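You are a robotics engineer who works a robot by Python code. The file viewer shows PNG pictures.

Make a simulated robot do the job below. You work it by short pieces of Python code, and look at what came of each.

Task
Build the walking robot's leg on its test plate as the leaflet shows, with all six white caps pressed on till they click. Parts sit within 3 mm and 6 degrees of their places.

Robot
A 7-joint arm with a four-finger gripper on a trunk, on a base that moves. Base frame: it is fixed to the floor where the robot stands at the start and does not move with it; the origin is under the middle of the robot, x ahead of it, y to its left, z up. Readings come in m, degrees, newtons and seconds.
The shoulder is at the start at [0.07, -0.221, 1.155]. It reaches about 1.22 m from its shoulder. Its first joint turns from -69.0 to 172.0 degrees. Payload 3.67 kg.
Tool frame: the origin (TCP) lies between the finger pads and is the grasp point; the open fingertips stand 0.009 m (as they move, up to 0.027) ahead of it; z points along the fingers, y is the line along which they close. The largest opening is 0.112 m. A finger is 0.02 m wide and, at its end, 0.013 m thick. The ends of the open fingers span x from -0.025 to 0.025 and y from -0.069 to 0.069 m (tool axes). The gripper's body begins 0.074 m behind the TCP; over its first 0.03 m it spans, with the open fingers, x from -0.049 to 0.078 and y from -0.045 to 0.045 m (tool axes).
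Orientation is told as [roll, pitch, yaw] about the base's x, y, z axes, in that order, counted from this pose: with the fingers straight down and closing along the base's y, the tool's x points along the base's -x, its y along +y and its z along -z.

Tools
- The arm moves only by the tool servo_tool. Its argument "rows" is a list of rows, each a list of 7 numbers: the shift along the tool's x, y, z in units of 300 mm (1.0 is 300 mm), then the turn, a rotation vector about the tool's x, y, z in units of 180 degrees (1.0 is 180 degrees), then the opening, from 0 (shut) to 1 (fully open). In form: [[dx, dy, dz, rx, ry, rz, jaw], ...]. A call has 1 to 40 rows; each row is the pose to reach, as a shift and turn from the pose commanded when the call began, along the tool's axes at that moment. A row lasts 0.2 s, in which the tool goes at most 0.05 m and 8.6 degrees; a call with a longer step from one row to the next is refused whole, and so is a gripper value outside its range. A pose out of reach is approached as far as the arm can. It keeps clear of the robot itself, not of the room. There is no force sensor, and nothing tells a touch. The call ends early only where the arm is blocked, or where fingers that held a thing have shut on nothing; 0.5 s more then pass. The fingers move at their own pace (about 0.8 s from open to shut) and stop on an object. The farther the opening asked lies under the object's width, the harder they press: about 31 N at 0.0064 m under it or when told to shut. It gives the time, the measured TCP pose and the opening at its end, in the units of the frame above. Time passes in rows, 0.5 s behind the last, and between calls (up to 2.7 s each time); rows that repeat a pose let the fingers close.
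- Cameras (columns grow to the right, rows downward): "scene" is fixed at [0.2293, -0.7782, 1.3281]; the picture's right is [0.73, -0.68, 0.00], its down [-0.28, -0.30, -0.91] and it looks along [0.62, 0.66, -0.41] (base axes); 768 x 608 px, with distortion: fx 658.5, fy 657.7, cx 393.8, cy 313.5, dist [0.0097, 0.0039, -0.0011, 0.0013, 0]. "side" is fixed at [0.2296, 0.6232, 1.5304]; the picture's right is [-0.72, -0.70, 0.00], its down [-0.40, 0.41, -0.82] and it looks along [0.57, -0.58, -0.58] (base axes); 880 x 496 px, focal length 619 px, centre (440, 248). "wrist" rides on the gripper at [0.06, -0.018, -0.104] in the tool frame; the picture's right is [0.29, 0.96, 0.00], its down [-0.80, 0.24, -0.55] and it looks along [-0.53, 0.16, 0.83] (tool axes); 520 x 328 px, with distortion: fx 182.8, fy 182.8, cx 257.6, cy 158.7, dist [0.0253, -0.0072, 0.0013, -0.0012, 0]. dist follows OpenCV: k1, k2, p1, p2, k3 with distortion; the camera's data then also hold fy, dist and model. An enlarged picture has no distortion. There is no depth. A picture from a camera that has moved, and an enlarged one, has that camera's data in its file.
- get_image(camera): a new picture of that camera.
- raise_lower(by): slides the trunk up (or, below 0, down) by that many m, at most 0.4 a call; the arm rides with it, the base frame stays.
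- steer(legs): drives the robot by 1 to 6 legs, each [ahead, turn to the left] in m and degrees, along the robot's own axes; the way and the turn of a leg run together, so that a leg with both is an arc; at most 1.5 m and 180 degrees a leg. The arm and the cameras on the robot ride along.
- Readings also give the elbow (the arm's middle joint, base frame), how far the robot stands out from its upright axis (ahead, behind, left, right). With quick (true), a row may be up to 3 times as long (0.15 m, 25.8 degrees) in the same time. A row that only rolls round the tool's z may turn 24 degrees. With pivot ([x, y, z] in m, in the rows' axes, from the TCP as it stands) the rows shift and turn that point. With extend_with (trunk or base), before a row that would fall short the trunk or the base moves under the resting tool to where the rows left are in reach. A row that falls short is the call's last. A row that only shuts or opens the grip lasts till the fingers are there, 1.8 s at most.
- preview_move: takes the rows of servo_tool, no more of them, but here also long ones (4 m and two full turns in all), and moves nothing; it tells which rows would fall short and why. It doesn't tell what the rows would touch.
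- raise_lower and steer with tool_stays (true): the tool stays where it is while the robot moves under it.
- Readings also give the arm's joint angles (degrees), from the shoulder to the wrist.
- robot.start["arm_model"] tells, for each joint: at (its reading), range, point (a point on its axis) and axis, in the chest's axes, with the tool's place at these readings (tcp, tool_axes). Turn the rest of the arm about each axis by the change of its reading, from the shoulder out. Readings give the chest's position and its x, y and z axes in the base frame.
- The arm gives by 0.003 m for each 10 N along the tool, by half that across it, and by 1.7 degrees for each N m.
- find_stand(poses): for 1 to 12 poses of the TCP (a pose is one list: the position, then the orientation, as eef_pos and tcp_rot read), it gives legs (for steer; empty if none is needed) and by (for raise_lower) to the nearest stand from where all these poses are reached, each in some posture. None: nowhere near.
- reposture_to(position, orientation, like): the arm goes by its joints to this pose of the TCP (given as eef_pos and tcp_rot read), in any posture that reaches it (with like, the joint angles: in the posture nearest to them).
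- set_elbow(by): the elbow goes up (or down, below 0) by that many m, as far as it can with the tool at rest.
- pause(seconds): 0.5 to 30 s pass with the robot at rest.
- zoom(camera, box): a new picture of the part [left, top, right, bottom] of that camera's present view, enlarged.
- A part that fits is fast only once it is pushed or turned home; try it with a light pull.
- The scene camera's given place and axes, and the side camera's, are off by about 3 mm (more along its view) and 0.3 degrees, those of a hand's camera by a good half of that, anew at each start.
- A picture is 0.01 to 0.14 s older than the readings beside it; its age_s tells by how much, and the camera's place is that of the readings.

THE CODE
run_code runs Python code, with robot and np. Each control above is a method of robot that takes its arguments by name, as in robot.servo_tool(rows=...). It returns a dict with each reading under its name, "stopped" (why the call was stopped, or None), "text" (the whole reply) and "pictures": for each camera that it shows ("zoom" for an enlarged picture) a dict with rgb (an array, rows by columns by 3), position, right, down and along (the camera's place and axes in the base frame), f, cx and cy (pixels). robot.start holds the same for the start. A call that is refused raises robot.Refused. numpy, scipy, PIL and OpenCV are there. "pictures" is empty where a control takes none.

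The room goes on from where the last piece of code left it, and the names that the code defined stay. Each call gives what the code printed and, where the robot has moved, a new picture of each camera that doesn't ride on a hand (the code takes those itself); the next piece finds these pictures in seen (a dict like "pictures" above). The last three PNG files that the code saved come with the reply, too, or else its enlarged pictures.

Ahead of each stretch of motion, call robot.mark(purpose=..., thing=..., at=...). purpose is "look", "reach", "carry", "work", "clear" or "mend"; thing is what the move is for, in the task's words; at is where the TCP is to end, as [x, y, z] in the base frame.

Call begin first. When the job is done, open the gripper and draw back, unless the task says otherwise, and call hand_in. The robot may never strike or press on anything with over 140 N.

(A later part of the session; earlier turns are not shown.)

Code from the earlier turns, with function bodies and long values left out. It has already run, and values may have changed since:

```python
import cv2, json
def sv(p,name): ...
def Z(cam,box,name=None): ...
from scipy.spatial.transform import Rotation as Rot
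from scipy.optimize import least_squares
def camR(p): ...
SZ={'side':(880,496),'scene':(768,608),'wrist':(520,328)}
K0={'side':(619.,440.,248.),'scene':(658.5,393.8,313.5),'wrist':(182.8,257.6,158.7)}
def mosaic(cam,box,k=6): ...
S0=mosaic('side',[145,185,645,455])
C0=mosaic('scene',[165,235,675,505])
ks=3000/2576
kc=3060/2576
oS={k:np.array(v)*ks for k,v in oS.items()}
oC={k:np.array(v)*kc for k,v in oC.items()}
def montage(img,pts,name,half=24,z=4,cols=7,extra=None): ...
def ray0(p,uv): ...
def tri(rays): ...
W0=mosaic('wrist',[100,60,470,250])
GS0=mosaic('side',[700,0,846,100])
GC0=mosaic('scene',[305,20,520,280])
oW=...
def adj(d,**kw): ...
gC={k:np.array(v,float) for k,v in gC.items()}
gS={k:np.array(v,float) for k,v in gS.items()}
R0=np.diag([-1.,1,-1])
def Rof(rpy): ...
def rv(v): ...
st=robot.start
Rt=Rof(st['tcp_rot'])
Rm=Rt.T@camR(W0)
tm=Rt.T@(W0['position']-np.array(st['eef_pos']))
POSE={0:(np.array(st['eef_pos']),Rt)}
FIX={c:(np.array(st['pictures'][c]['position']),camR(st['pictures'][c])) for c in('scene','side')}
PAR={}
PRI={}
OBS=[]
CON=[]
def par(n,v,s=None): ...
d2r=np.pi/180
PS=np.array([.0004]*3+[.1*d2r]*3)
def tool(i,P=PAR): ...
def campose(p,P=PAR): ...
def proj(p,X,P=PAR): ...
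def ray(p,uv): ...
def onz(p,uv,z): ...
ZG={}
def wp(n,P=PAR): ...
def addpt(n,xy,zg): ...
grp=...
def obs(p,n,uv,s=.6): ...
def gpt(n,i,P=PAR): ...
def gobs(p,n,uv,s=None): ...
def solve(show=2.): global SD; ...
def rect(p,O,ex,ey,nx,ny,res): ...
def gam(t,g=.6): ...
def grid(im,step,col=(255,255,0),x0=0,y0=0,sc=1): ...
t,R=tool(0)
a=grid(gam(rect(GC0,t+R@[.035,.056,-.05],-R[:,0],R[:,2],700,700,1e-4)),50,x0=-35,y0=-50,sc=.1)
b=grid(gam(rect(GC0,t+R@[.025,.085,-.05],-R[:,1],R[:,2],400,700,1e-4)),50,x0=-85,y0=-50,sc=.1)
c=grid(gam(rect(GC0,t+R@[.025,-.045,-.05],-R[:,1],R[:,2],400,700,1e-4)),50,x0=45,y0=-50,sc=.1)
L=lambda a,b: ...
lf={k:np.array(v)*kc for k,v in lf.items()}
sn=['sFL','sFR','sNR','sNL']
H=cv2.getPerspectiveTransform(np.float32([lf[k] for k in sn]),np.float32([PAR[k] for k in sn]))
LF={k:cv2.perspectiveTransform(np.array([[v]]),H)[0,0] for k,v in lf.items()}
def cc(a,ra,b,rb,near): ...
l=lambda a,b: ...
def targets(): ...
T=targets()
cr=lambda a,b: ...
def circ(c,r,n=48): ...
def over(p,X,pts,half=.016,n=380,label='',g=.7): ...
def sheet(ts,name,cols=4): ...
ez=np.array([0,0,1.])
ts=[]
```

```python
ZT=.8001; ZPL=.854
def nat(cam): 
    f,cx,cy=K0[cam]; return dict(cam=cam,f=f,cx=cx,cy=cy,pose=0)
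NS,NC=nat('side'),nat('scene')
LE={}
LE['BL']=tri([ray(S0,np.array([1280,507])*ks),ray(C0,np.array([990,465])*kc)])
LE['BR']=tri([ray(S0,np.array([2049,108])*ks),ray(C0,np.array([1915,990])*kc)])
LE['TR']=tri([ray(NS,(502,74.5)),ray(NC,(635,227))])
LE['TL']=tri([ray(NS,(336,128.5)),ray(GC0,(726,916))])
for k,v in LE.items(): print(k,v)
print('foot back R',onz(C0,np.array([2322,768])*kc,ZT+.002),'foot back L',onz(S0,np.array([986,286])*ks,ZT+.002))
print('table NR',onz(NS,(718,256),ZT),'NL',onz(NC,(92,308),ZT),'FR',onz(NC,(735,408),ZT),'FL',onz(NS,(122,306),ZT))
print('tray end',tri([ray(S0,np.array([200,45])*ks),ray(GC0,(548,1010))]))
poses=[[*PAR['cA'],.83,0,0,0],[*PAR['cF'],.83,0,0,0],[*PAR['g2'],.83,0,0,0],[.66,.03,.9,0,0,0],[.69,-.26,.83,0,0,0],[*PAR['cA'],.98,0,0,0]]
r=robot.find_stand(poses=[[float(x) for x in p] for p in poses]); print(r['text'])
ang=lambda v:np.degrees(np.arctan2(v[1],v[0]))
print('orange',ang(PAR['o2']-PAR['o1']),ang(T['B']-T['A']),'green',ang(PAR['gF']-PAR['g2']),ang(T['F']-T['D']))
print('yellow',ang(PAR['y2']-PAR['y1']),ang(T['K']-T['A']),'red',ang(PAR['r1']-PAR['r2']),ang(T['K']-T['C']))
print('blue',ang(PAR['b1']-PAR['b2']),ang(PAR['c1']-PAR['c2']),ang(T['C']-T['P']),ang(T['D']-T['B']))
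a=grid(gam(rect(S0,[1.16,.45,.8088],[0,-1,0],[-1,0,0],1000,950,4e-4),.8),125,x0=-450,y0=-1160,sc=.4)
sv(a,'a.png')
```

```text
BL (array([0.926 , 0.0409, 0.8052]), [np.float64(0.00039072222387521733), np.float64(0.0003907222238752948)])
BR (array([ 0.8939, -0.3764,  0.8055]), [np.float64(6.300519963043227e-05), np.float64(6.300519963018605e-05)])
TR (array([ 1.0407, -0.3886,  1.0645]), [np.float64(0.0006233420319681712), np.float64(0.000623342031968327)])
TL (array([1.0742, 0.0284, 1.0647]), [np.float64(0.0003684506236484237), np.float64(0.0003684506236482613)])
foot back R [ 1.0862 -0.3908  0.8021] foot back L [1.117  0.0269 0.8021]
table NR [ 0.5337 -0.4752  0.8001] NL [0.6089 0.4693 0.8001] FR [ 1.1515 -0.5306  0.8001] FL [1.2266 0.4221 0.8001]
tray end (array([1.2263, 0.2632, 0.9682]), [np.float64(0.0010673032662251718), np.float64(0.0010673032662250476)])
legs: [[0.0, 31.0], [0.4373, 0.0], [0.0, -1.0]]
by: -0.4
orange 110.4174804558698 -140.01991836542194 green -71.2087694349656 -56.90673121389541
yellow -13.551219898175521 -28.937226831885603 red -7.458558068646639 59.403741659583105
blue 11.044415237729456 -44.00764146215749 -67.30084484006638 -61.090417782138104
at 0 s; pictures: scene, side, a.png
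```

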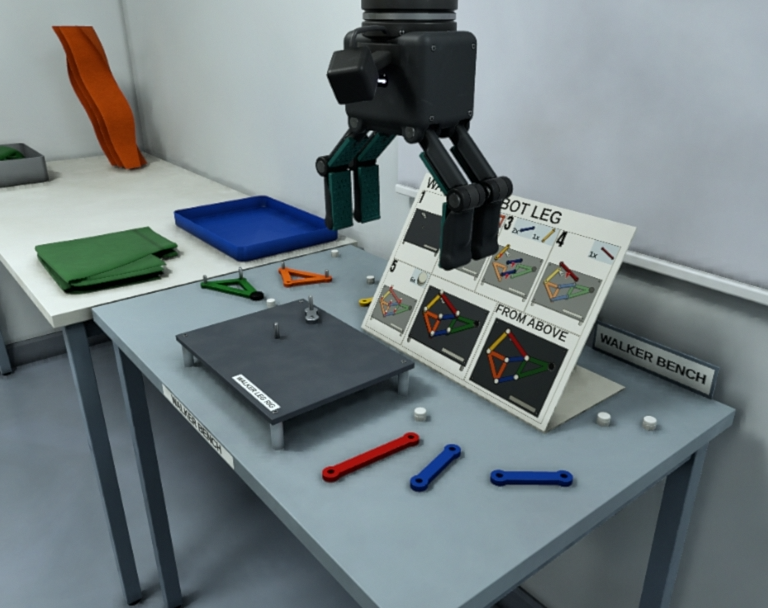

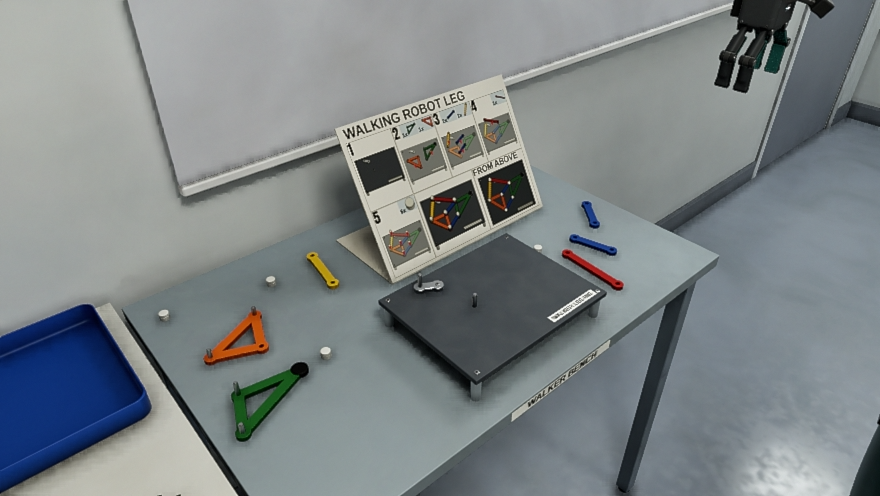

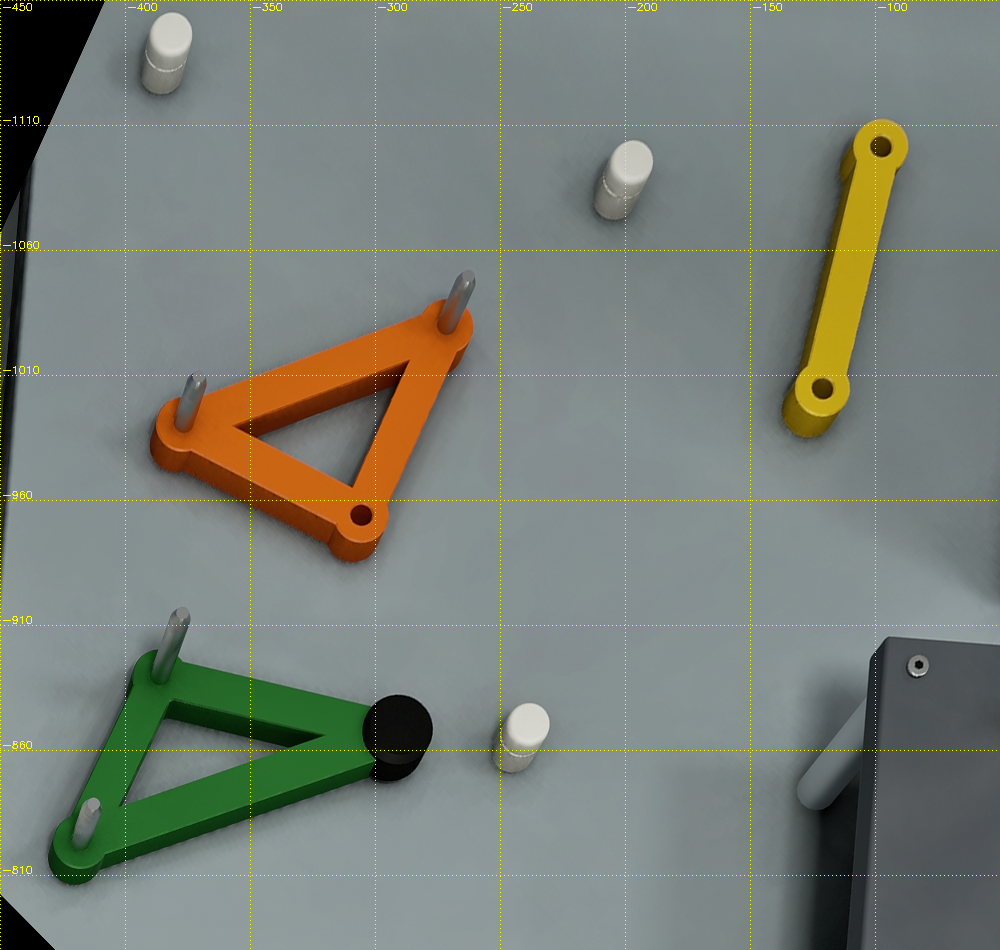

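```python
AM=st['arm_model']; q0=np.array(AM['at']); QR=np.array(AM['range']); AP=np.array(AM['point']); AA=np.array(AM['axis']); AA/=np.linalg.norm(AA,axis=1)[:,None]
def fk(q):
    R=np.eye(3); t=np.zeros(3); ps=[]; ax=[]
    for i in range(7):
        ps.append(R@AP[i]+t); ax.append(R@AA[i])
        Ri=rv(AA[i]*(q[i]-q0[i])*d2r); t=t+R@(AP[i]-Ri@AP[i]); R=R@Ri
    return R@np.array(AM['tcp'])+t,R@np.array(AM['tool_axes']).T,np.array(ps),np.array(ax)
def ik(q,p,Rg):
    q=q.copy()
    for it in range(300):
        t,R,ps,ax=fk(q); e=np.r_[p-t,Rot.from_matrix(Rg@R.T).as_rotvec()*.3]
        if np.linalg.norm(e)<1e-4: break
        J=np.vstack([np.cross(ax,t-ps).T,ax.T*.3]); e*=min(1,.02/np.linalg.norm(e))
        q=np.clip(q+J.T@np.linalg.solve(J@J.T+1e-4*np.eye(6),e)/d2r,QR[:,0],QR[:,1])
    return q,np.linalg.norm(e)
seq=[('green',.865,.378,.825,-71),('gplace',.748,-.06,.88,-57),('orange',.98,.315,.825,-70),('oplace',.72,.047,.88,40),('oup',.72,.047,.95,40),('blue',.73,-.328,.827,11),('BD',.678,0,.89,-61),('yel',1.053,.109,.827,-14),('red',.687,-.256,.827,-7),('capA',1.141,.382,.828,0),('capAup',1.141,.382,.9,0),('B',.659,.037,.9,0),('Bup',.659,.037,.95,0),('capF',1.0135,-.465,.828,0)]
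def arc(legs):
    x=np.zeros(2);h=0
    for s,a in legs:
        a*=d2r; x=x+s*np.sinc(a/2/np.pi)*np.array([np.cos(h+a/2),np.sin(h+a/2)]); h+=a
    return x,h
for legs in ([[.08,55]],[[.13,42]],[[0,50],[.13,-5]],[[0,60],[.17,-20]]):
    x,h=arc(legs); Rb=rv([0,0,h]); q=q0.copy(); print(legs,x,'sh',Rb@AP[1]+np.r_[x,0])
    for n,a,b,c,y in seq:
        q,e=ik(q,Rb.T@(np.array([a,b,c])-np.r_[x,1.1545]),Rb.T@Rof([0,0,y])); print('   ',n,q.round(0),round(e,4))
```

```text
[[0.08, 55]] [0.0683 0.0355] sh [ 0.2895 -0.034   0.0002]
    green [120.  -7. -35.  97.  53. -42.  68.] 0.0
    gplace [152.  23. -54. 134.  43. -16.  13.] 0.0
    orange [116.   3. -40.  86.  50. -48.  64.] 0.0
    oplace [154.  22. -39. 136.   4. -10. -33.] 0.0
    oup [161.  16. -42. 137.   4. -19. -33.] 0.0
    blue [170.  43. -86. 123.  30. -15. -72.] 0.0001
    BD [145.  11. -50. 142.  72. -20.  -3.] 0.0
    yel [119.  20. -45.  86.  45. -46.  -6.] 0.0
    red [170.  40. -81. 133.  38.  -7. -58.] 0.0
    capA [101.  16. -41.  44.  42. -66.  11.] 0.0
    capAup [106.  15. -43.  46.  40. -69.  11.] 0.0001
    B [154.  14. -42. 144.  48. -10. -36.] 0.0044
    Bup [155.   5. -46. 144.  46. -21. -34.] 0.0061
    capF [148.  60. -77.  73.  28. -48. -48.] 0.0001
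[[0.13, 42]] [0.1187 0.0456] sh [ 0.3186 -0.072   0.0002]
    green [122. -21. -26.  97.  54. -43.  71.] 0.0
    gplace [148.  14. -38. 137.  46. -13.  14.] 0.0
    orange [116. -12. -33.  87.  50. -47.  67.] 0.0
    oplace [149.  13. -22. 139.   8.  -8. -31.] 0.0
    oup [158.   8. -24. 139.   7. -18. -31.] 0.0
    blue [166.  40. -69. 129.  -0.  -9. -42.] 0.0
    BD [151.   9. -29. 144.  55.  -8.  18.] 0.0185
    yel [123.  11. -30.  89.  31. -39.   5.] 0.0
    red [162.  37. -63. 138.  13.  -1. -33.] 0.0
    capA [104.   3. -26.  47.  28. -61.  17.] 0.0
    capAup [109.   3. -27.  49.  27. -65.  17.] 0.0001
    B [153.   8. -23. 144.  31.  -6. -13.] 0.02
    Bup [159.   2. -26. 144.  30. -15. -12.] 0.02
    capF [147.  52. -58.  82.   9. -40. -36.] 0.0
[[0, 50], [0.13, -5]] [0.0878 0.0958] sh [ 0.2936 -0.0111  0.0002]
    green [122. -14. -29. 100.  53. -41.  65.] 0.0001
    gplace [150.  20. -48. 134.  42. -15.  11.] 0.0
    orange [117.  -4. -35.  89.  49. -46.  62.] 0.0
    oplace [152.  19. -33. 137.   3.  -9. -35.] 0.0001
    oup [160.  14. -35. 138.   3. -18. -35.] 0.0
    blue [170.  43. -77. 122.   5. -14. -52.] 0.0001
    BD [151.  14. -41. 143.  56. -11.   8.] 0.0001
    yel [122.  17. -35.  87.  34. -41.  -0.] 0.0001
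    red [166.  39. -72. 132.  18.  -7. -42.] 0.0
    capA [105.   9. -30.  49.  31. -61.  12.] 0.0
    capAup [110.   8. -32.  51.  30. -65.  12.] 0.0001
    B [155.  14. -35. 144.  30.  -7. -22.] 0.0171
    Bup [159.   7. -38. 144.  30. -16. -21.] 0.0187
    capF [148.  58. -63.  71.  12. -47. -39.] 0.0
[[0, 60], [0.17, -20]] [0.1087 0.1296] sh [0.3044 0.0051 0.0002]
    green [124. -18. -25. 103.  54. -39.  63.] 0.0
    gplace [150.  19. -45. 135.  41. -14.  10.] 0.0
    orange [118.  -8. -33.  91.  50. -44.  60.] 0.0001
    oplace [152.  18. -30. 139.   2.  -8. -36.] 0.0001
    oup [160.  12. -32. 139.   2. -18. -36.] 0.0
    blue [170.  43. -74. 122.  -3. -14. -46.] 0.0
    BD [153.  15. -38. 144.  48.  -8.  13.] 0.0069
    yel [124.  15. -30.  89.  28. -38.   2.] 0.0
    red [165.  39. -69. 132.  10.  -7. -37.] 0.0
    capA [108.   5. -25.  54.  26. -58.  12.] 0.0001
    capAup [113.   5. -26.  56.  25. -61.  12.] 0.0001
    B [155.  14. -32. 144.  23.  -6. -18.] 0.02
    Bup [161.   7. -35. 144.  22. -14. -17.] 0.02
    capF [147.  58. -57.  71.   5. -46. -37.] 0.0
at 0 s; pictures: none, as the robot has not moved
```

```python
seq2=seq[:9]+[('capB',1.09,.2,.828,0)]+seq[11:]+seq[9:11]
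for legs in ([[0,45]],[[0.03,50]],[[0.04,62]]):
    x,h=arc(legs); Rb=rv([0,0,h]); q=q0.copy(); print(legs,x,'sh',Rb@AP[1]+np.r_[x,0])
    for n,a,b,c,y in seq2:
        q,e=ik(q,Rb.T@(np.array([a,b,c])-np.r_[x,1.1545]),Rb.T@Rof([0,0,y])); print('   ',n,q.round(0),round(e,4))
```

```text
[[0, 45]] [0. 0.] sh [ 0.2058 -0.1069  0.0002]
    green [113. -13. -34.  78.  48. -52.  78.] 0.0
    gplace [140.  12. -40. 122.  42. -25.  24.] 0.0001
    orange [107.  -2. -38.  64.  45. -58.  76.] 0.0
    oplace [145.  15. -24. 123.   8. -19. -30.] 0.0
    oup [152.  11. -26. 124.   7. -26. -30.] 0.0
    blue [158.  40. -60. 118.   5. -17. -38.] 0.0
    BD [142.   4. -35. 131.  51. -23.  27.] 0.0001
    yel [113.  17. -32.  66.  30. -52.  12.] 0.0
    red [154.  35. -54. 127.  19. -11. -28.] 0.0
    capB [106.  16. -28.  49.  26. -60.   8.] 0.0
    B [147.   8. -27. 132.  28. -18.  -9.] 0.0
    Bup [152.   3. -29. 132.  27. -24.  -8.] 0.0
    capF [135.  56. -48.  63.  11. -51. -30.] 0.0
    capA [ 84.  17. -19.  11.  19. -84.  28.] 0.02
    capAup [ 88.  17. -16.  11.  16. -88.  27.] 0.02
[[0.03, 50]] [0.0263 0.0123] sh [ 0.2406 -0.0763  0.0002]
    green [116. -10. -34.  86.  50. -48.  74.] 0.0001
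    gplace [145.  17. -46. 127.  43. -21.  20.] 0.0001
    orange [111.   1. -39.  74.  47. -53.  70.] 0.0
    oplace [149.  19. -31. 129.   6. -15. -31.] 0.0
    oup [156.  14. -33. 129.   6. -23. -31.] 0.0
    blue [167.  43. -72. 121.   2. -15. -40.] 0.0
    BD [146.  10. -40. 136.  51. -18.  23.] 0.0001
    yel [118.  21. -34.  75.  29. -47.   9.] 0.0
    red [162.  38. -66. 130.  16.  -9. -31.] 0.0
    capB [112.  20. -30.  61.  26. -54.   5.] 0.0
    B [151.  12. -33. 137.  27. -13. -10.] 0.0
    Bup [155.   7. -36. 137.  26. -21. -10.] 0.0
    capF [148.  60. -61.  68.   9. -48. -32.] 0.0
    capA [ 79.  24. -14.   2.  18. -89.  28.] 0.0115
    capAup [ 97.  22. -10.  17.   8. -79.  26.] 0.0101
[[0.04, 62]] [0.0326 0.0196] sh [ 0.2607 -0.0225  0.0002]
    green [119.   2. -39.  94.  52. -44.  67.] 0.0
    gplace [153.  27. -62. 130.  42. -19.  14.] 0.0001
    orange [115.  12. -44.  82.  49. -49.  64.] 0.0
    oplace [157.  27. -48. 133.   3. -12. -34.] 0.0
    oup [163.  20. -51. 133.   3. -21. -34.] 0.0
    blue [170.  45. -94. 119.  39. -20. -79.] 0.0001
    BD [142.  14. -59. 139.  72. -27.  -3.] 0.0
    yel [117.  27. -51.  81.  47. -50.  -6.] 0.0
    red [170.  42. -88. 129.  46. -13. -65.] 0.0
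    capB [112.  26. -47.  69.  44. -55.  -9.] 0.0
    B [153.  17. -51. 141.  51. -14. -40.] 0.0
    Bup [153.   8. -56. 141.  48. -24. -37.] 0.0
    capF [152.  66. -88.  66.  33. -53. -48.] 0.0
    capA [100.  28. -36.  36.  34. -68.  14.] 0.0
    capAup [105.  27. -39.  38.  32. -71.  14.] 0.0001
at 0 s; pictures: none, as the robot has not moved
```

```python
def tri_grasp(a,b,c):
    # flat pads on side a-b, the other finger pair astride the boss at c
    e=(b-a)/np.linalg.norm(b-a); f=a+e*((c-a)@e); h=np.linalg.norm(c-f); n=(c-f)/h
    lo,hi=-.0075,h+.0094
    return f+n*(lo+hi)/2,ang(e),hi-lo
gG=tri_grasp(PAR['g2'],PAR['gF'],PAR['g1']); print(gG)
LOG=[]; CUR=[0]
def reg(r,show=True):
    global LAST
    LAST=r; CUR[0]+=1; i=CUR[0]
    POSE[i]=(np.array(r['eef_pos']),Rof(r['tcp_rot']))
    LOG.append((i,{k:v for k,v in r.items() if k not in('pictures','text')}))
    if show: print('pose',i,'t',r['time_s'],r['eef_pos'],r['tcp_rot'],'w',r['width'],'q',r['joint angles'],'chest',r['chest position'],'stop',r['stopped'])
    return i
robot.mark(purpose='reach',thing='green triangle',at=[float(gG[0][0]),float(gG[0][1]),.824])
r=robot.steer(legs=[[0,45]]); reg(r); print(r['text'], list(r['pictures']))
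```

```text
(array([0.8663, 0.378 ]), np.float64(-71.20876943496559), np.float64(0.06906332706525423))
pose 1 t 2.6 [0.7093, 0.0971, 1.1761] [0.0, 0.0, 45.6] w 0.112 q [169.1, 2.9, -24.2, 116.0, 2.3, -52.9, -25.6] chest [0.0015, 0.0, 1.1545] stop None
time_s: 2.6
eef_pos: [0.7093, 0.0971, 1.1761]
tcp_rot: [0.0, 0.0, 45.6]
width: 0.112
joint angles: [169.1, 2.9, -24.2, 116.0, 2.3, -52.9, -25.6]
elbow: [0.3296, -0.0401, 1.6575]
trunk travel left (down, up): [-0.603, 0.237]
robot x, y, heading: [-0.001, -0.0044, 45.4]
stands out: [0.634, 0.28, 0.3, 0.516]
chest position: [0.0015, 0.0, 1.1545]
chest axes: [[0.7011, 0.7131, 0.0], [-0.7131, 0.7011, 0.0007], [0.0005, -0.0005, 1.0]] []
at 3 s; pictures: scene, side
```

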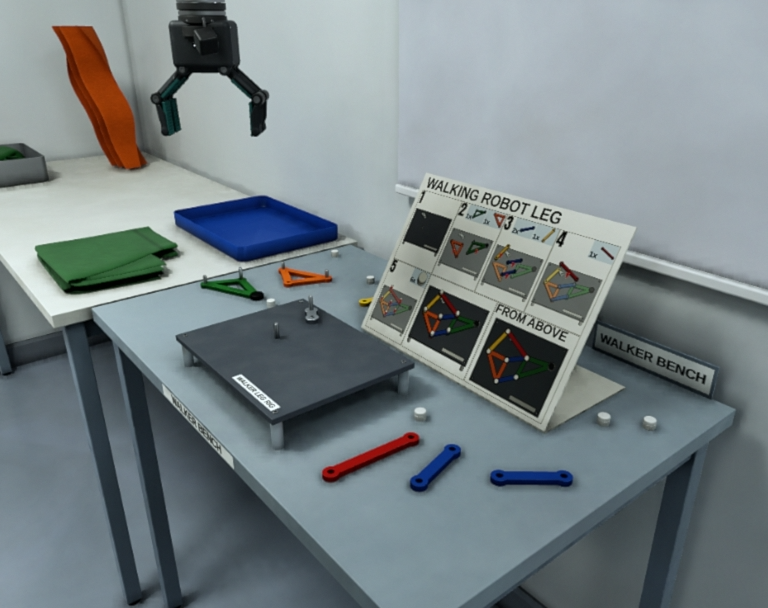

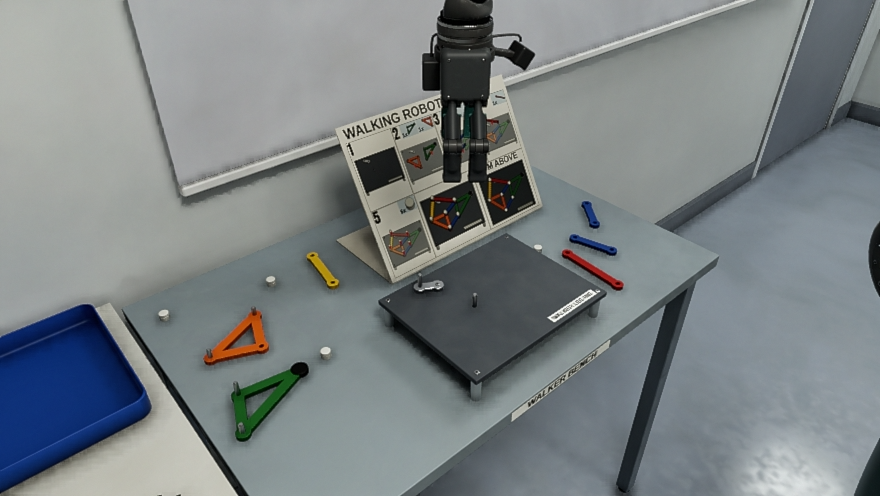

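```python
def snap(cam,X=None,uv=None,k=6):
    W,H=SZ[cam]; p0=nat(cam); p0['pose']=CUR[0]
    if uv is None: uv=proj(p0,X)
    tw,th=W/k,H/k; x=min(max(uv[0]-tw/2,0),W-tw); y=min(max(uv[1]-th/2,0),H-th)
    p=dict(Z(cam,[float(x),float(y),float(x+tw),float(y+th)])); p.update(cam=cam,pose=CUR[0]); return p
def mos(cam,box,k=6):
    p=mosaic(cam,box,k); p['pose']=CUR[0]; return p
def inside(p,X,m=10):
    t,R=campose(p)
    if (X-t)@R[:,2]<.02: return False
    u,v=proj(p,X); return m<u<p['rgb'].shape[1]-m and m<v<p['rgb'].shape[0]-m
def match(p,X,ex,ey,prof,rmax,search=.004,res=1e-4,chan=None):
    n=int(rmax/res); m=int(search/res); N=2*(n+m)+1; ex=np.array(ex,float); ey=np.array(ey,float)
    im=rect(p,X-(n+m)*res*(ex+ey),ex,ey,N,N,res).astype(np.float32)
    im=im.max(2) if chan is None else chan(im)
    yy,xx=np.mgrid[-n:n+1,-n:n+1]; rr=np.hypot(xx,yy)*res
    mask=(rr<=rmax).astype(np.float32); tp=cv2.GaussianBlur(prof(rr).astype(np.float32),(0,0),1.5)
    c=np.nan_to_num(cv2.matchTemplate(im,tp,cv2.TM_CCOEFF_NORMED,mask=mask),nan=0,posinf=0,neginf=0)
    j,i=np.unravel_index(c.argmax(),c.shape); d=np.array([i,j],float)
    if 0<i<2*m and 0<j<2*m:
        d+=[.5*(c[j,i-1]-c[j,i+1])/(c[j,i-1]-2*c[j,i]+c[j,i+1]),.5*(c[j-1,i]-c[j+1,i])/(c[j-1,i]-2*c[j,i]+c[j+1,i])]
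    Y=X+res*((d[0]-m)*ex+(d[1]-m)*ey)
    return proj(p,Y),float(c.max()),Y
ex_,ey_=np.eye(3)[:2]
def m_gscrew(p,n,search=.005):
    t,R=tool(p['pose']); return match(p,gpt(n,p['pose']),R[:,0],R[:,2],lambda r:(r>.00075)&(r<.0019),.0023,search,5e-5)
def m_screw(p,X,search=.004): return match(p,X,ex_,ey_,lambda r:r>.0014,.0026,search)
def m_hole(p,X,search=.004): return match(p,X,ex_,ey_,lambda r:r>.0042,.008,search,chan=lambda im:im.max(2)-im.min(2))
def grip_obs(cams=('scene','side'),thr=.6):
    i=CUR[0]; t,R=tool(i); tiles=[]
    if 'pose%d'%i not in PAR: par('pose%d'%i,np.zeros(6),PS)
    for cam in cams:
        v=FIX[cam][0]-(t-.1*R[:,2]); c=v@R[:,1]/np.linalg.norm(v)
        if abs(c)<.25: continue
        sy='+' if c>0 else '-'
        p=snap(cam,t+R@[0,.04*np.sign(c),-.108])
        for n in['S+%s0'%sy,'S-%s0'%sy,'S+%s1'%sy,'S-%s1'%sy]:
            if inside(p,gpt(n,i)):
                uv,s,Y=m_gscrew(p,n)
                tiles.append(over(p,Y,[Y,gpt(n,i)],half=.006,n=160,label='%s %s %.2f'%(cam[:2],n,s)))
                if s>thr: gobs(p,n,uv)
    return tiles
PS=np.array([.001]*3+[.1*d2r]*3); PRI['pose0']=(np.zeros(6),PS)
tl=grip_obs(); sheet(tl,'a.png',8)
W1=mos('wrist',[150,40,470,250]); sv(W1,'b.png')
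t,R=POSE[1]; print(R.T@(W1['position']-t),Rot.from_matrix(R@Rm@camR(W1).T).as_rotvec()/d2r)
```

```text
[ 0.059  -0.0185 -0.1021] [ 0.0321 -0.0608  0.3008]
at 3 s; pictures: a.png, b.png
```

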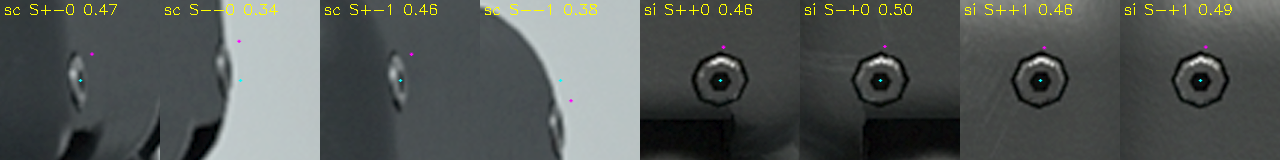

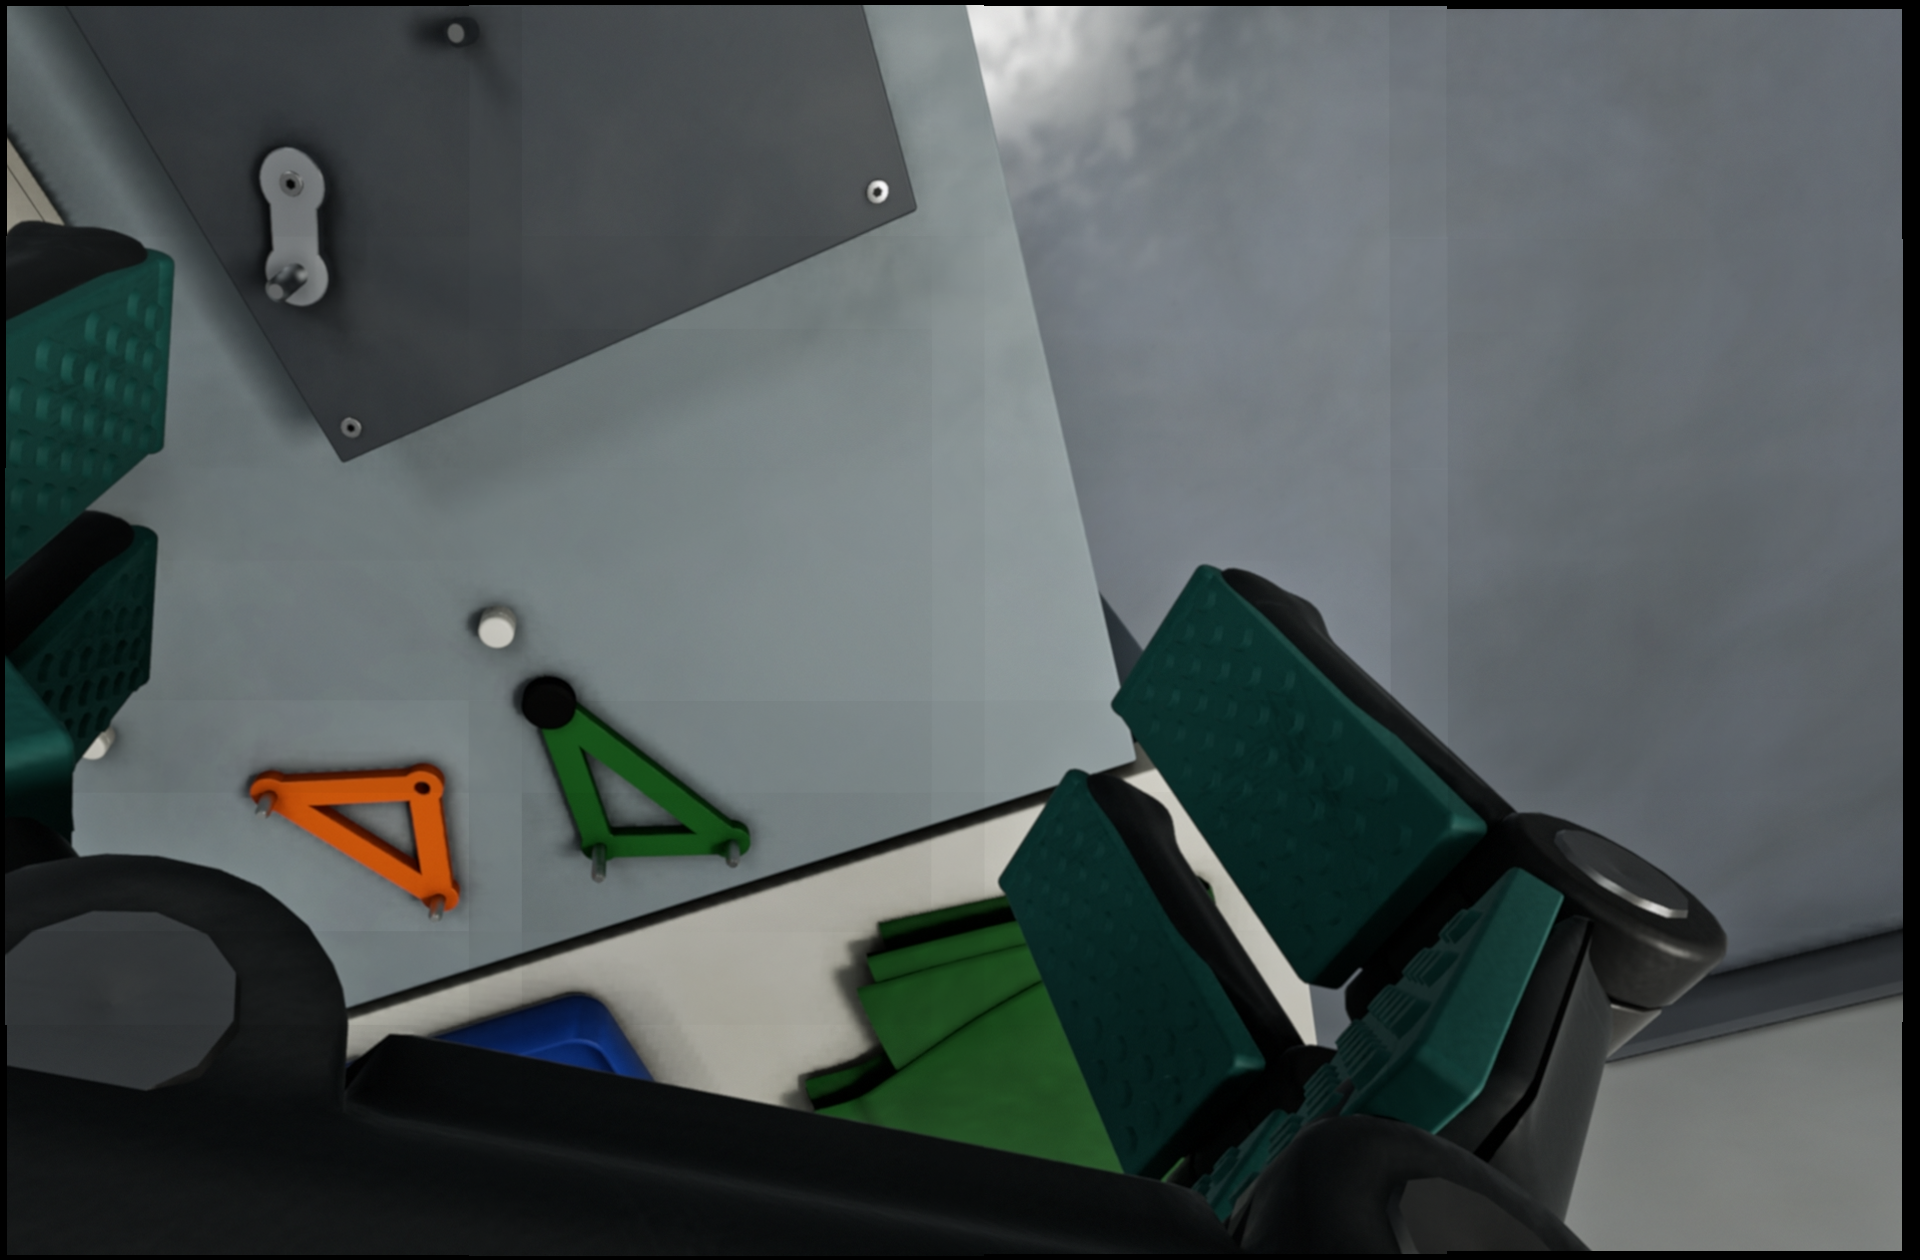

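```python
tm=np.array([.06,-.018,-.104]); al=np.array([0,0,-.01])-tm; al/=np.linalg.norm(al); ri=np.array([.018,.06,0]); ri/=np.linalg.norm(ri); Rm=np.array([ri,np.cross(al,ri),al]).T
READ={i:POSE[i] for i in POSE}
def fromcam(w):
    R=camR(w)@Rm.T; return np.array(w['position'])-R@tm,R
POSE[0]=fromcam(W0); POSE[1]=fromcam(W1)
rpy=lambda R:Rot.from_matrix(R@R0).as_euler('xyz',degrees=True)
for i in POSE: print(POSE[i][0],rpy(POSE[i][1]),READ[i][0],rpy(READ[i][1]))
par('mount',np.zeros(6),np.array([.0003]*3+[.1*d2r]*3))
PS=np.array([.0004]*3+[.06*d2r]*3)
for i in (0,1): PRI['pose%d'%i]=(np.zeros(6),PS)
def tool(i,P=PAR):
    t,R=POSE[i]; d=P.get('pose%s'%i,np.zeros(6)); m=P['mount']; return t+d[:3]+R@m[:3],rv(d[3:])@R@rv(m[3:])
def m_gscrew(p,n,search=.003):
    t,R=tool(p['pose']); return match(p,gpt(n,p['pose']),R[:,0],R[:,2],lambda r:(r>.00075)&(r<.0017),.002,search,5e-5,chan=lambda im:np.log(im.mean(2)+8))
def grip_obs(cams=('scene','side'),thr=.55):
    i=CUR[0]; t,R=tool(i); tiles=[]
    if 'pose%d'%i not in PAR: par('pose%d'%i,np.zeros(6),PS)
    for cam in cams:
        v=FIX[cam][0]-(t-.1*R[:,2]); c=v@R[:,1]/np.linalg.norm(v)
        if abs(c)<.4: continue
        sy='+' if c>0 else '-'
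        p=snap(cam,t+R@[0,.04*np.sign(c),-.108])
        for n in['S+%s0'%sy,'S-%s0'%sy,'S+%s1'%sy,'S-%s1'%sy]:
            if inside(p,gpt(n,i)):
                uv,s,Y=m_gscrew(p,n)
                tiles.append(over(p,Y,[Y,gpt(n,i)],half=.006,n=160,label='%s %s %.2f'%(cam[:2],n,s)))
                if s>thr: gobs(p,n,uv)
    return tiles
def m_any(p,n,search=.004):
    X=wp(n); g=ZG[n]
    if g in('zscrew','zkS'): return m_screw(p,X,search)+(.0035,)
    if g=='zhole': return m_hole(p,X,search)+(.0042,)
    if g=='zcap': return match(p,X,ex_,ey_,lambda r:r<.008,.0095,search)+(.008,)
    return match(p,X,ex_,ey_,lambda r:r<.0023,.0033,search)+(.0023,)
def world_obs(p,names,thr=.6,search=.004,add=True):
    tiles=[]
    for n in names:
        if not inside(p,wp(n)): continue
        uv,s,Y,r=m_any(p,n,search); print(n,round(s,2),((Y-wp(n))*1000).round(2)[:2],end='; ')
        tiles.append(over(p,Y,[circ(Y,r,12),wp(n)],half=max(.007,r*1.6),n=160,label='%s %.2f'%(n,s)))
        t,R=campose(p)
        if s>thr and add: obs(p,n,uv,max(.6,p['f']*.00015/np.linalg.norm(Y-t))*(2 if ZG[n]=='zcap' else 1))
    print(); return tiles
tl=grip_obs()+world_obs(W1,['P','K','kS','sFL','sNL','cC','oH']); sheet(tl,'a.png',8)
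solve()
def show(ns=['scene','side','wrist','mount','zscrew','zhole','P','K','g1','gS','gD0']):
    for n in ns: print(n,PAR[n],(SD[n]*1000).round(2))
show(); show(['pose0','pose1'])
```

```text
[ 0.5652 -0.4372  1.1746] [0.0907 0.0937 0.0883] [ 0.5666 -0.4364  1.1738] [ 0.   0.1 -0.1]
[0.7103 0.0975 1.1742] [ 0.1115  0.0592 45.4875] [0.7093 0.0971 1.1761] [ 0.   0.  45.6]
P 0.95 [1.66 1.3 ]; K 0.88 [1.86 0.96]; kS 0.96 [1.62 1.15]; sFL 0.96 [1.79 0.76]; sNL 0.91 [2.48 1.12]; cC 0.93 [1.51 1.06]; oH 0.95 [2.49 0.41]; 
chi2 29.6 dof 112
scene [-0.003   0.0042 -0.001  -0.0029  0.0096  0.0016] [0.85 0.73 1.03 0.28 1.06 0.63]
side [-0.0034  0.0003 -0.0003 -0.0015 -0.0022 -0.002 ] [1.03 0.8  1.39 0.51 1.13 0.66]
wrist [-0.0008  0.0005 -0.0003  0.0017 -0.0017 -0.0011] [0.48 0.75 0.58 1.5  1.19 1.13]
mount [-0.0001  0.0001 -0.      0.0004 -0.0004  0.0017] [0.3  0.3  0.3  1.05 1.09 1.31]
zscrew [0.8546] [0.87]
zhole [0.8079] [0.93]
P [0.7394 0.0257] [0.59 0.57]
K [0.8337 0.0602] [0.69 0.64]
g1 [0.8927 0.3865] [0.99 0.98]
gS [ 0.0191  0.0407 -0.0878 -0.1298] [0.05 0.32 0.58 0.59]
gD0 [ 0.0268  0.0691 -0.0407] [0.28 0.18 0.57]
pose0 [ 0.0004 -0.0001 -0.0001 -0.0007 -0.0005 -0.0011] [0.37 0.39 0.32 0.86 0.77 0.81]
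pose1 [-0.0004  0.      0.0002  0.0001  0.0006  0.0005] [0.37 0.39 0.32 0.89 0.82 0.85]
at 3 s; pictures: a.png
```

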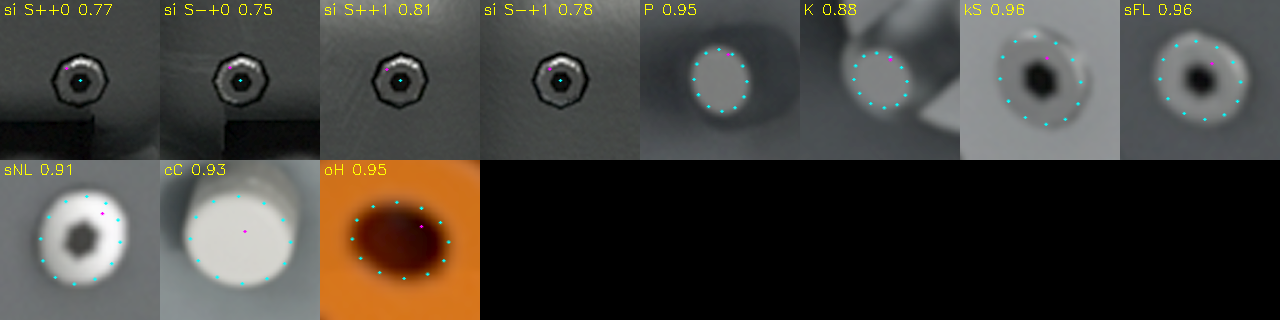

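```python
from scipy.spatial.transform import Slerp
tipz=lambda w:-.0289+np.sqrt(.0558**2-(w/2-.015)**2)
CMD={'t':tool(1)[0],'R':tool(1)[1],'w':.112}
def mkrows(seq):
    t0,Rc=CMD['t'],CMD['R']
    return [[*map(float,Rc.T@(t-t0)/.3),*map(float,Rot.from_matrix(Rc.T@R).as_rotvec()/np.pi),float(np.clip(w/.112,0,1))] for t,R,w in seq]
def plan(pts,R1=None,w1=None,v=.042,vend=None,lend=0,vstart=None,lstart=0,rot=(0,1),grip=(0,.7),blend=.04,om=8.):
    # rounded polyline; turn and opening are spread over given shares of the way
    P=[CMD['t']]+[np.array(p,float) for p in pts]; Ra=CMD['R']; R1=Ra if R1 is None else R1; w0=CMD['w']; w1=w0 if w1 is None else w1
    D=[P[0]]
    for i in range(1,len(P)-1):
        a,b=P[i-1]-P[i],P[i+1]-P[i]; la,lb=np.linalg.norm(a),np.linalg.norm(b)
        A=P[i]+a*min(blend/la,.5); B=P[i]+b*min(blend/lb,.5)
        D+=[(1-s)**2*A+2*s*(1-s)*P[i]+s*s*B for s in np.linspace(0,1,20)]
    D=np.array(D+[P[-1]]); S=np.r_[0,np.cumsum(np.linalg.norm(np.diff(D,axis=0),axis=1)+1e-9)]; Lt=S[-1]
    u=np.linspace(0,1,2001); rvv=Rot.from_matrix(Ra.T@R1).as_rotvec(); th=np.linalg.norm(rvv)/d2r
    fr=lambda u,r:np.clip((u-r[0])/(r[1]-r[0]),0,1)
    s=u*Lt; acc=.014
    vm=np.minimum(v,np.minimum(np.sqrt(2*acc*s+1e-6),np.sqrt(2*acc*(Lt-s)+1e-6)))
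    if vend: vm=np.minimum(vm,np.sqrt(vend**2+2*acc*np.maximum(0,Lt-lend-s)))
    if vstart: vm=np.minimum(vm,np.sqrt(vstart**2+2*acc*np.maximum(0,s-lstart)))
    c=np.maximum(Lt/vm,np.gradient(fr(u,rot),u)*th/om); tt=np.r_[0,np.cumsum((c[1:]+c[:-1])/2*np.diff(u))]
    n=max(1,int(np.ceil(tt[-1]))); us=np.interp(np.arange(1,n+1)/n*tt[-1],tt,u)
    return [(np.array([np.interp(x*Lt,S,D[:,k]) for k in range(3)]),Ra@rv(rvv*fr(x,rot)),w0+(w1-w0)*fr(x,grip)) for x in us]
def run(seq,sync=True):
    r=robot.servo_tool(rows=mkrows(seq)); i=reg(r)
    CMD.update(t=seq[-1][0],R=seq[-1][1],w=seq[-1][2]); READ[i]=POSE[i]
    w=r['pictures'].get('wrist') or robot.get_image(camera='wrist')['pictures']['wrist']
    POSE[i]=fromcam(w); t,R=tool(i)
    print('  rows',len(seq),'cam-tool',t,rpy(R).round(2),'minus aim mm',((t-CMD['t'])*1000).round(2),(Rot.from_matrix(R@CMD['R'].T).as_rotvec()/d2r).round(2))
    if r['stopped']: print(r['text'])
    return r
def sync():
    CMD['t'],CMD['R']=tool(CUR[0])
Y=lambda y:Rof([0,0,y])
def mark(p,th,at): robot.mark(purpose=p,thing=th,at=[float(x) for x in at])
ZT=PAR['zhole'][0]-.0085
gG=tri_grasp(PAR['g2'],PAR['gF'],PAR['g1'])
sq=plan([[*gG[0],.93],[*gG[0],.868]],Y(gG[1]),.087,rot=(0,.92),blend=.1)
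pv=robot.preview_move(rows=mkrows(sq)); print(len(sq),pv['text'])
```

```text
18 every row is in reach
at 3 s; pictures: scene, side
```

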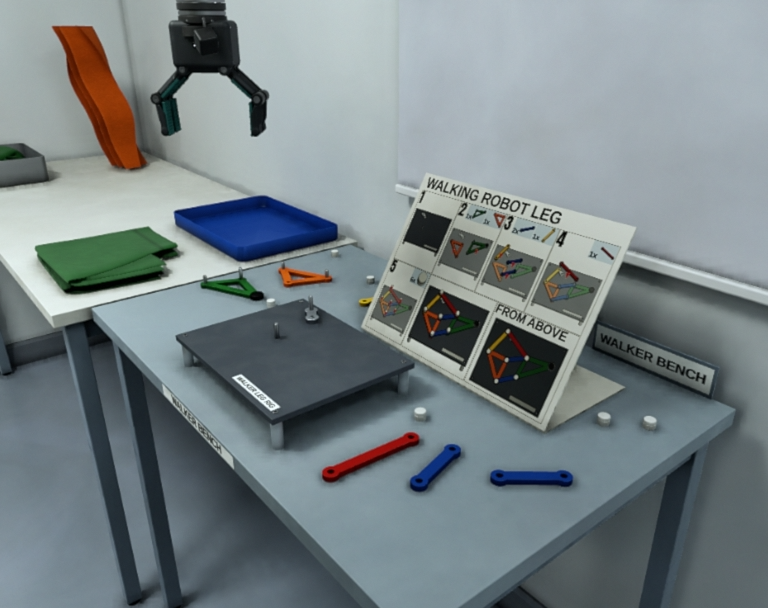

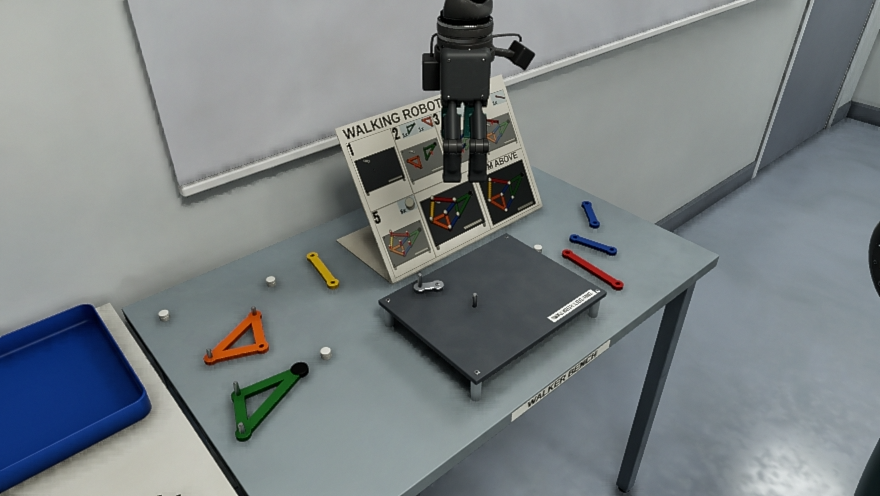

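```python
mark('reach','green triangle',[*gG[0],.824])
r=run(sq); print(list(r['pictures']))
tl=grip_obs(); W2=mos('wrist',[150,30,400,240]); tl+=world_obs(W2,['g1','g2','cC','oH','sFL','sNL','o1','o2'])
sheet(tl,'a.png',8); sv(W2,'b.png')
solve(); show(); print(tool(2)[0],rpy(tool(2)[1]))
```

```text
pose 2 t 6.5 [0.8685, 0.3807, 0.8684] [0.0, 0.0, -71.3] w 0.0871 q [115.7, -13.0, -34.8, 78.2, 47.0, -54.4, 78.9] chest [-0.0002, -0.0006, 1.1549] stop None
  rows 18 cam-tool [0.8678 0.3791 0.8683] [ -0.24   0.03 -71.31] minus aim mm [-0.97  0.7   0.31] [-0.05  0.24  0.06]
[]
g1 0.66 [-2.82  2.71]; g2 0.82 [-2.06 -0.25]; cC 0.55 [ 3.3 -4. ]; oH 0.97 [-0.54 -0.87]; o2 0.42 [-2.44  0.48]; 
chi2 200.6 dof 130
   side 0 oH [ 1.  -1.4]
   side 0 g1 [-2.4  2.7]
   side 0 g2 [ 1.5 -0.9]
   scene 0 g1 [-1.4  0.5]
   wrist 2 g1 [-2.4  7.4]
   wrist 2 g2 [ 2.  -2.7]
   wrist 2 oH [ 0.1 -2.5]
scene [-0.0028  0.0037  0.     -0.0031  0.009   0.0016] [0.73 0.67 0.82 0.25 0.65 0.54]
side [-0.003   0.0008  0.0006 -0.0009 -0.0022 -0.0024] [0.89 0.71 0.86 0.47 0.86 0.46]
wrist [-0.0008  0.0033  0.      0.0071 -0.0014 -0.0011] [0.36 0.46 0.53 1.17 1.1  1.05]
mount [ 0.      0.0003 -0.      0.0007  0.0005  0.0027] [0.25 0.25 0.3  0.99 1.02 1.18]
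zscrew [0.8551] [0.7]
zhole [0.8086] [0.72]
P [0.7391 0.0256] [0.33 0.32]
K [0.8332 0.0602] [0.34 0.32]
g1 [0.8917 0.3867] [0.45 0.44]
gS [ 0.019   0.0406 -0.0875 -0.1295] [0.04 0.26 0.58 0.58]
gD0 [ 0.0268  0.069  -0.0406] [0.25 0.16 0.56]
[0.868  0.3793 0.868 ] [ -0.2871   0.184  -71.4724]
at 7 s; pictures: scene, side, a.png, b.png
```

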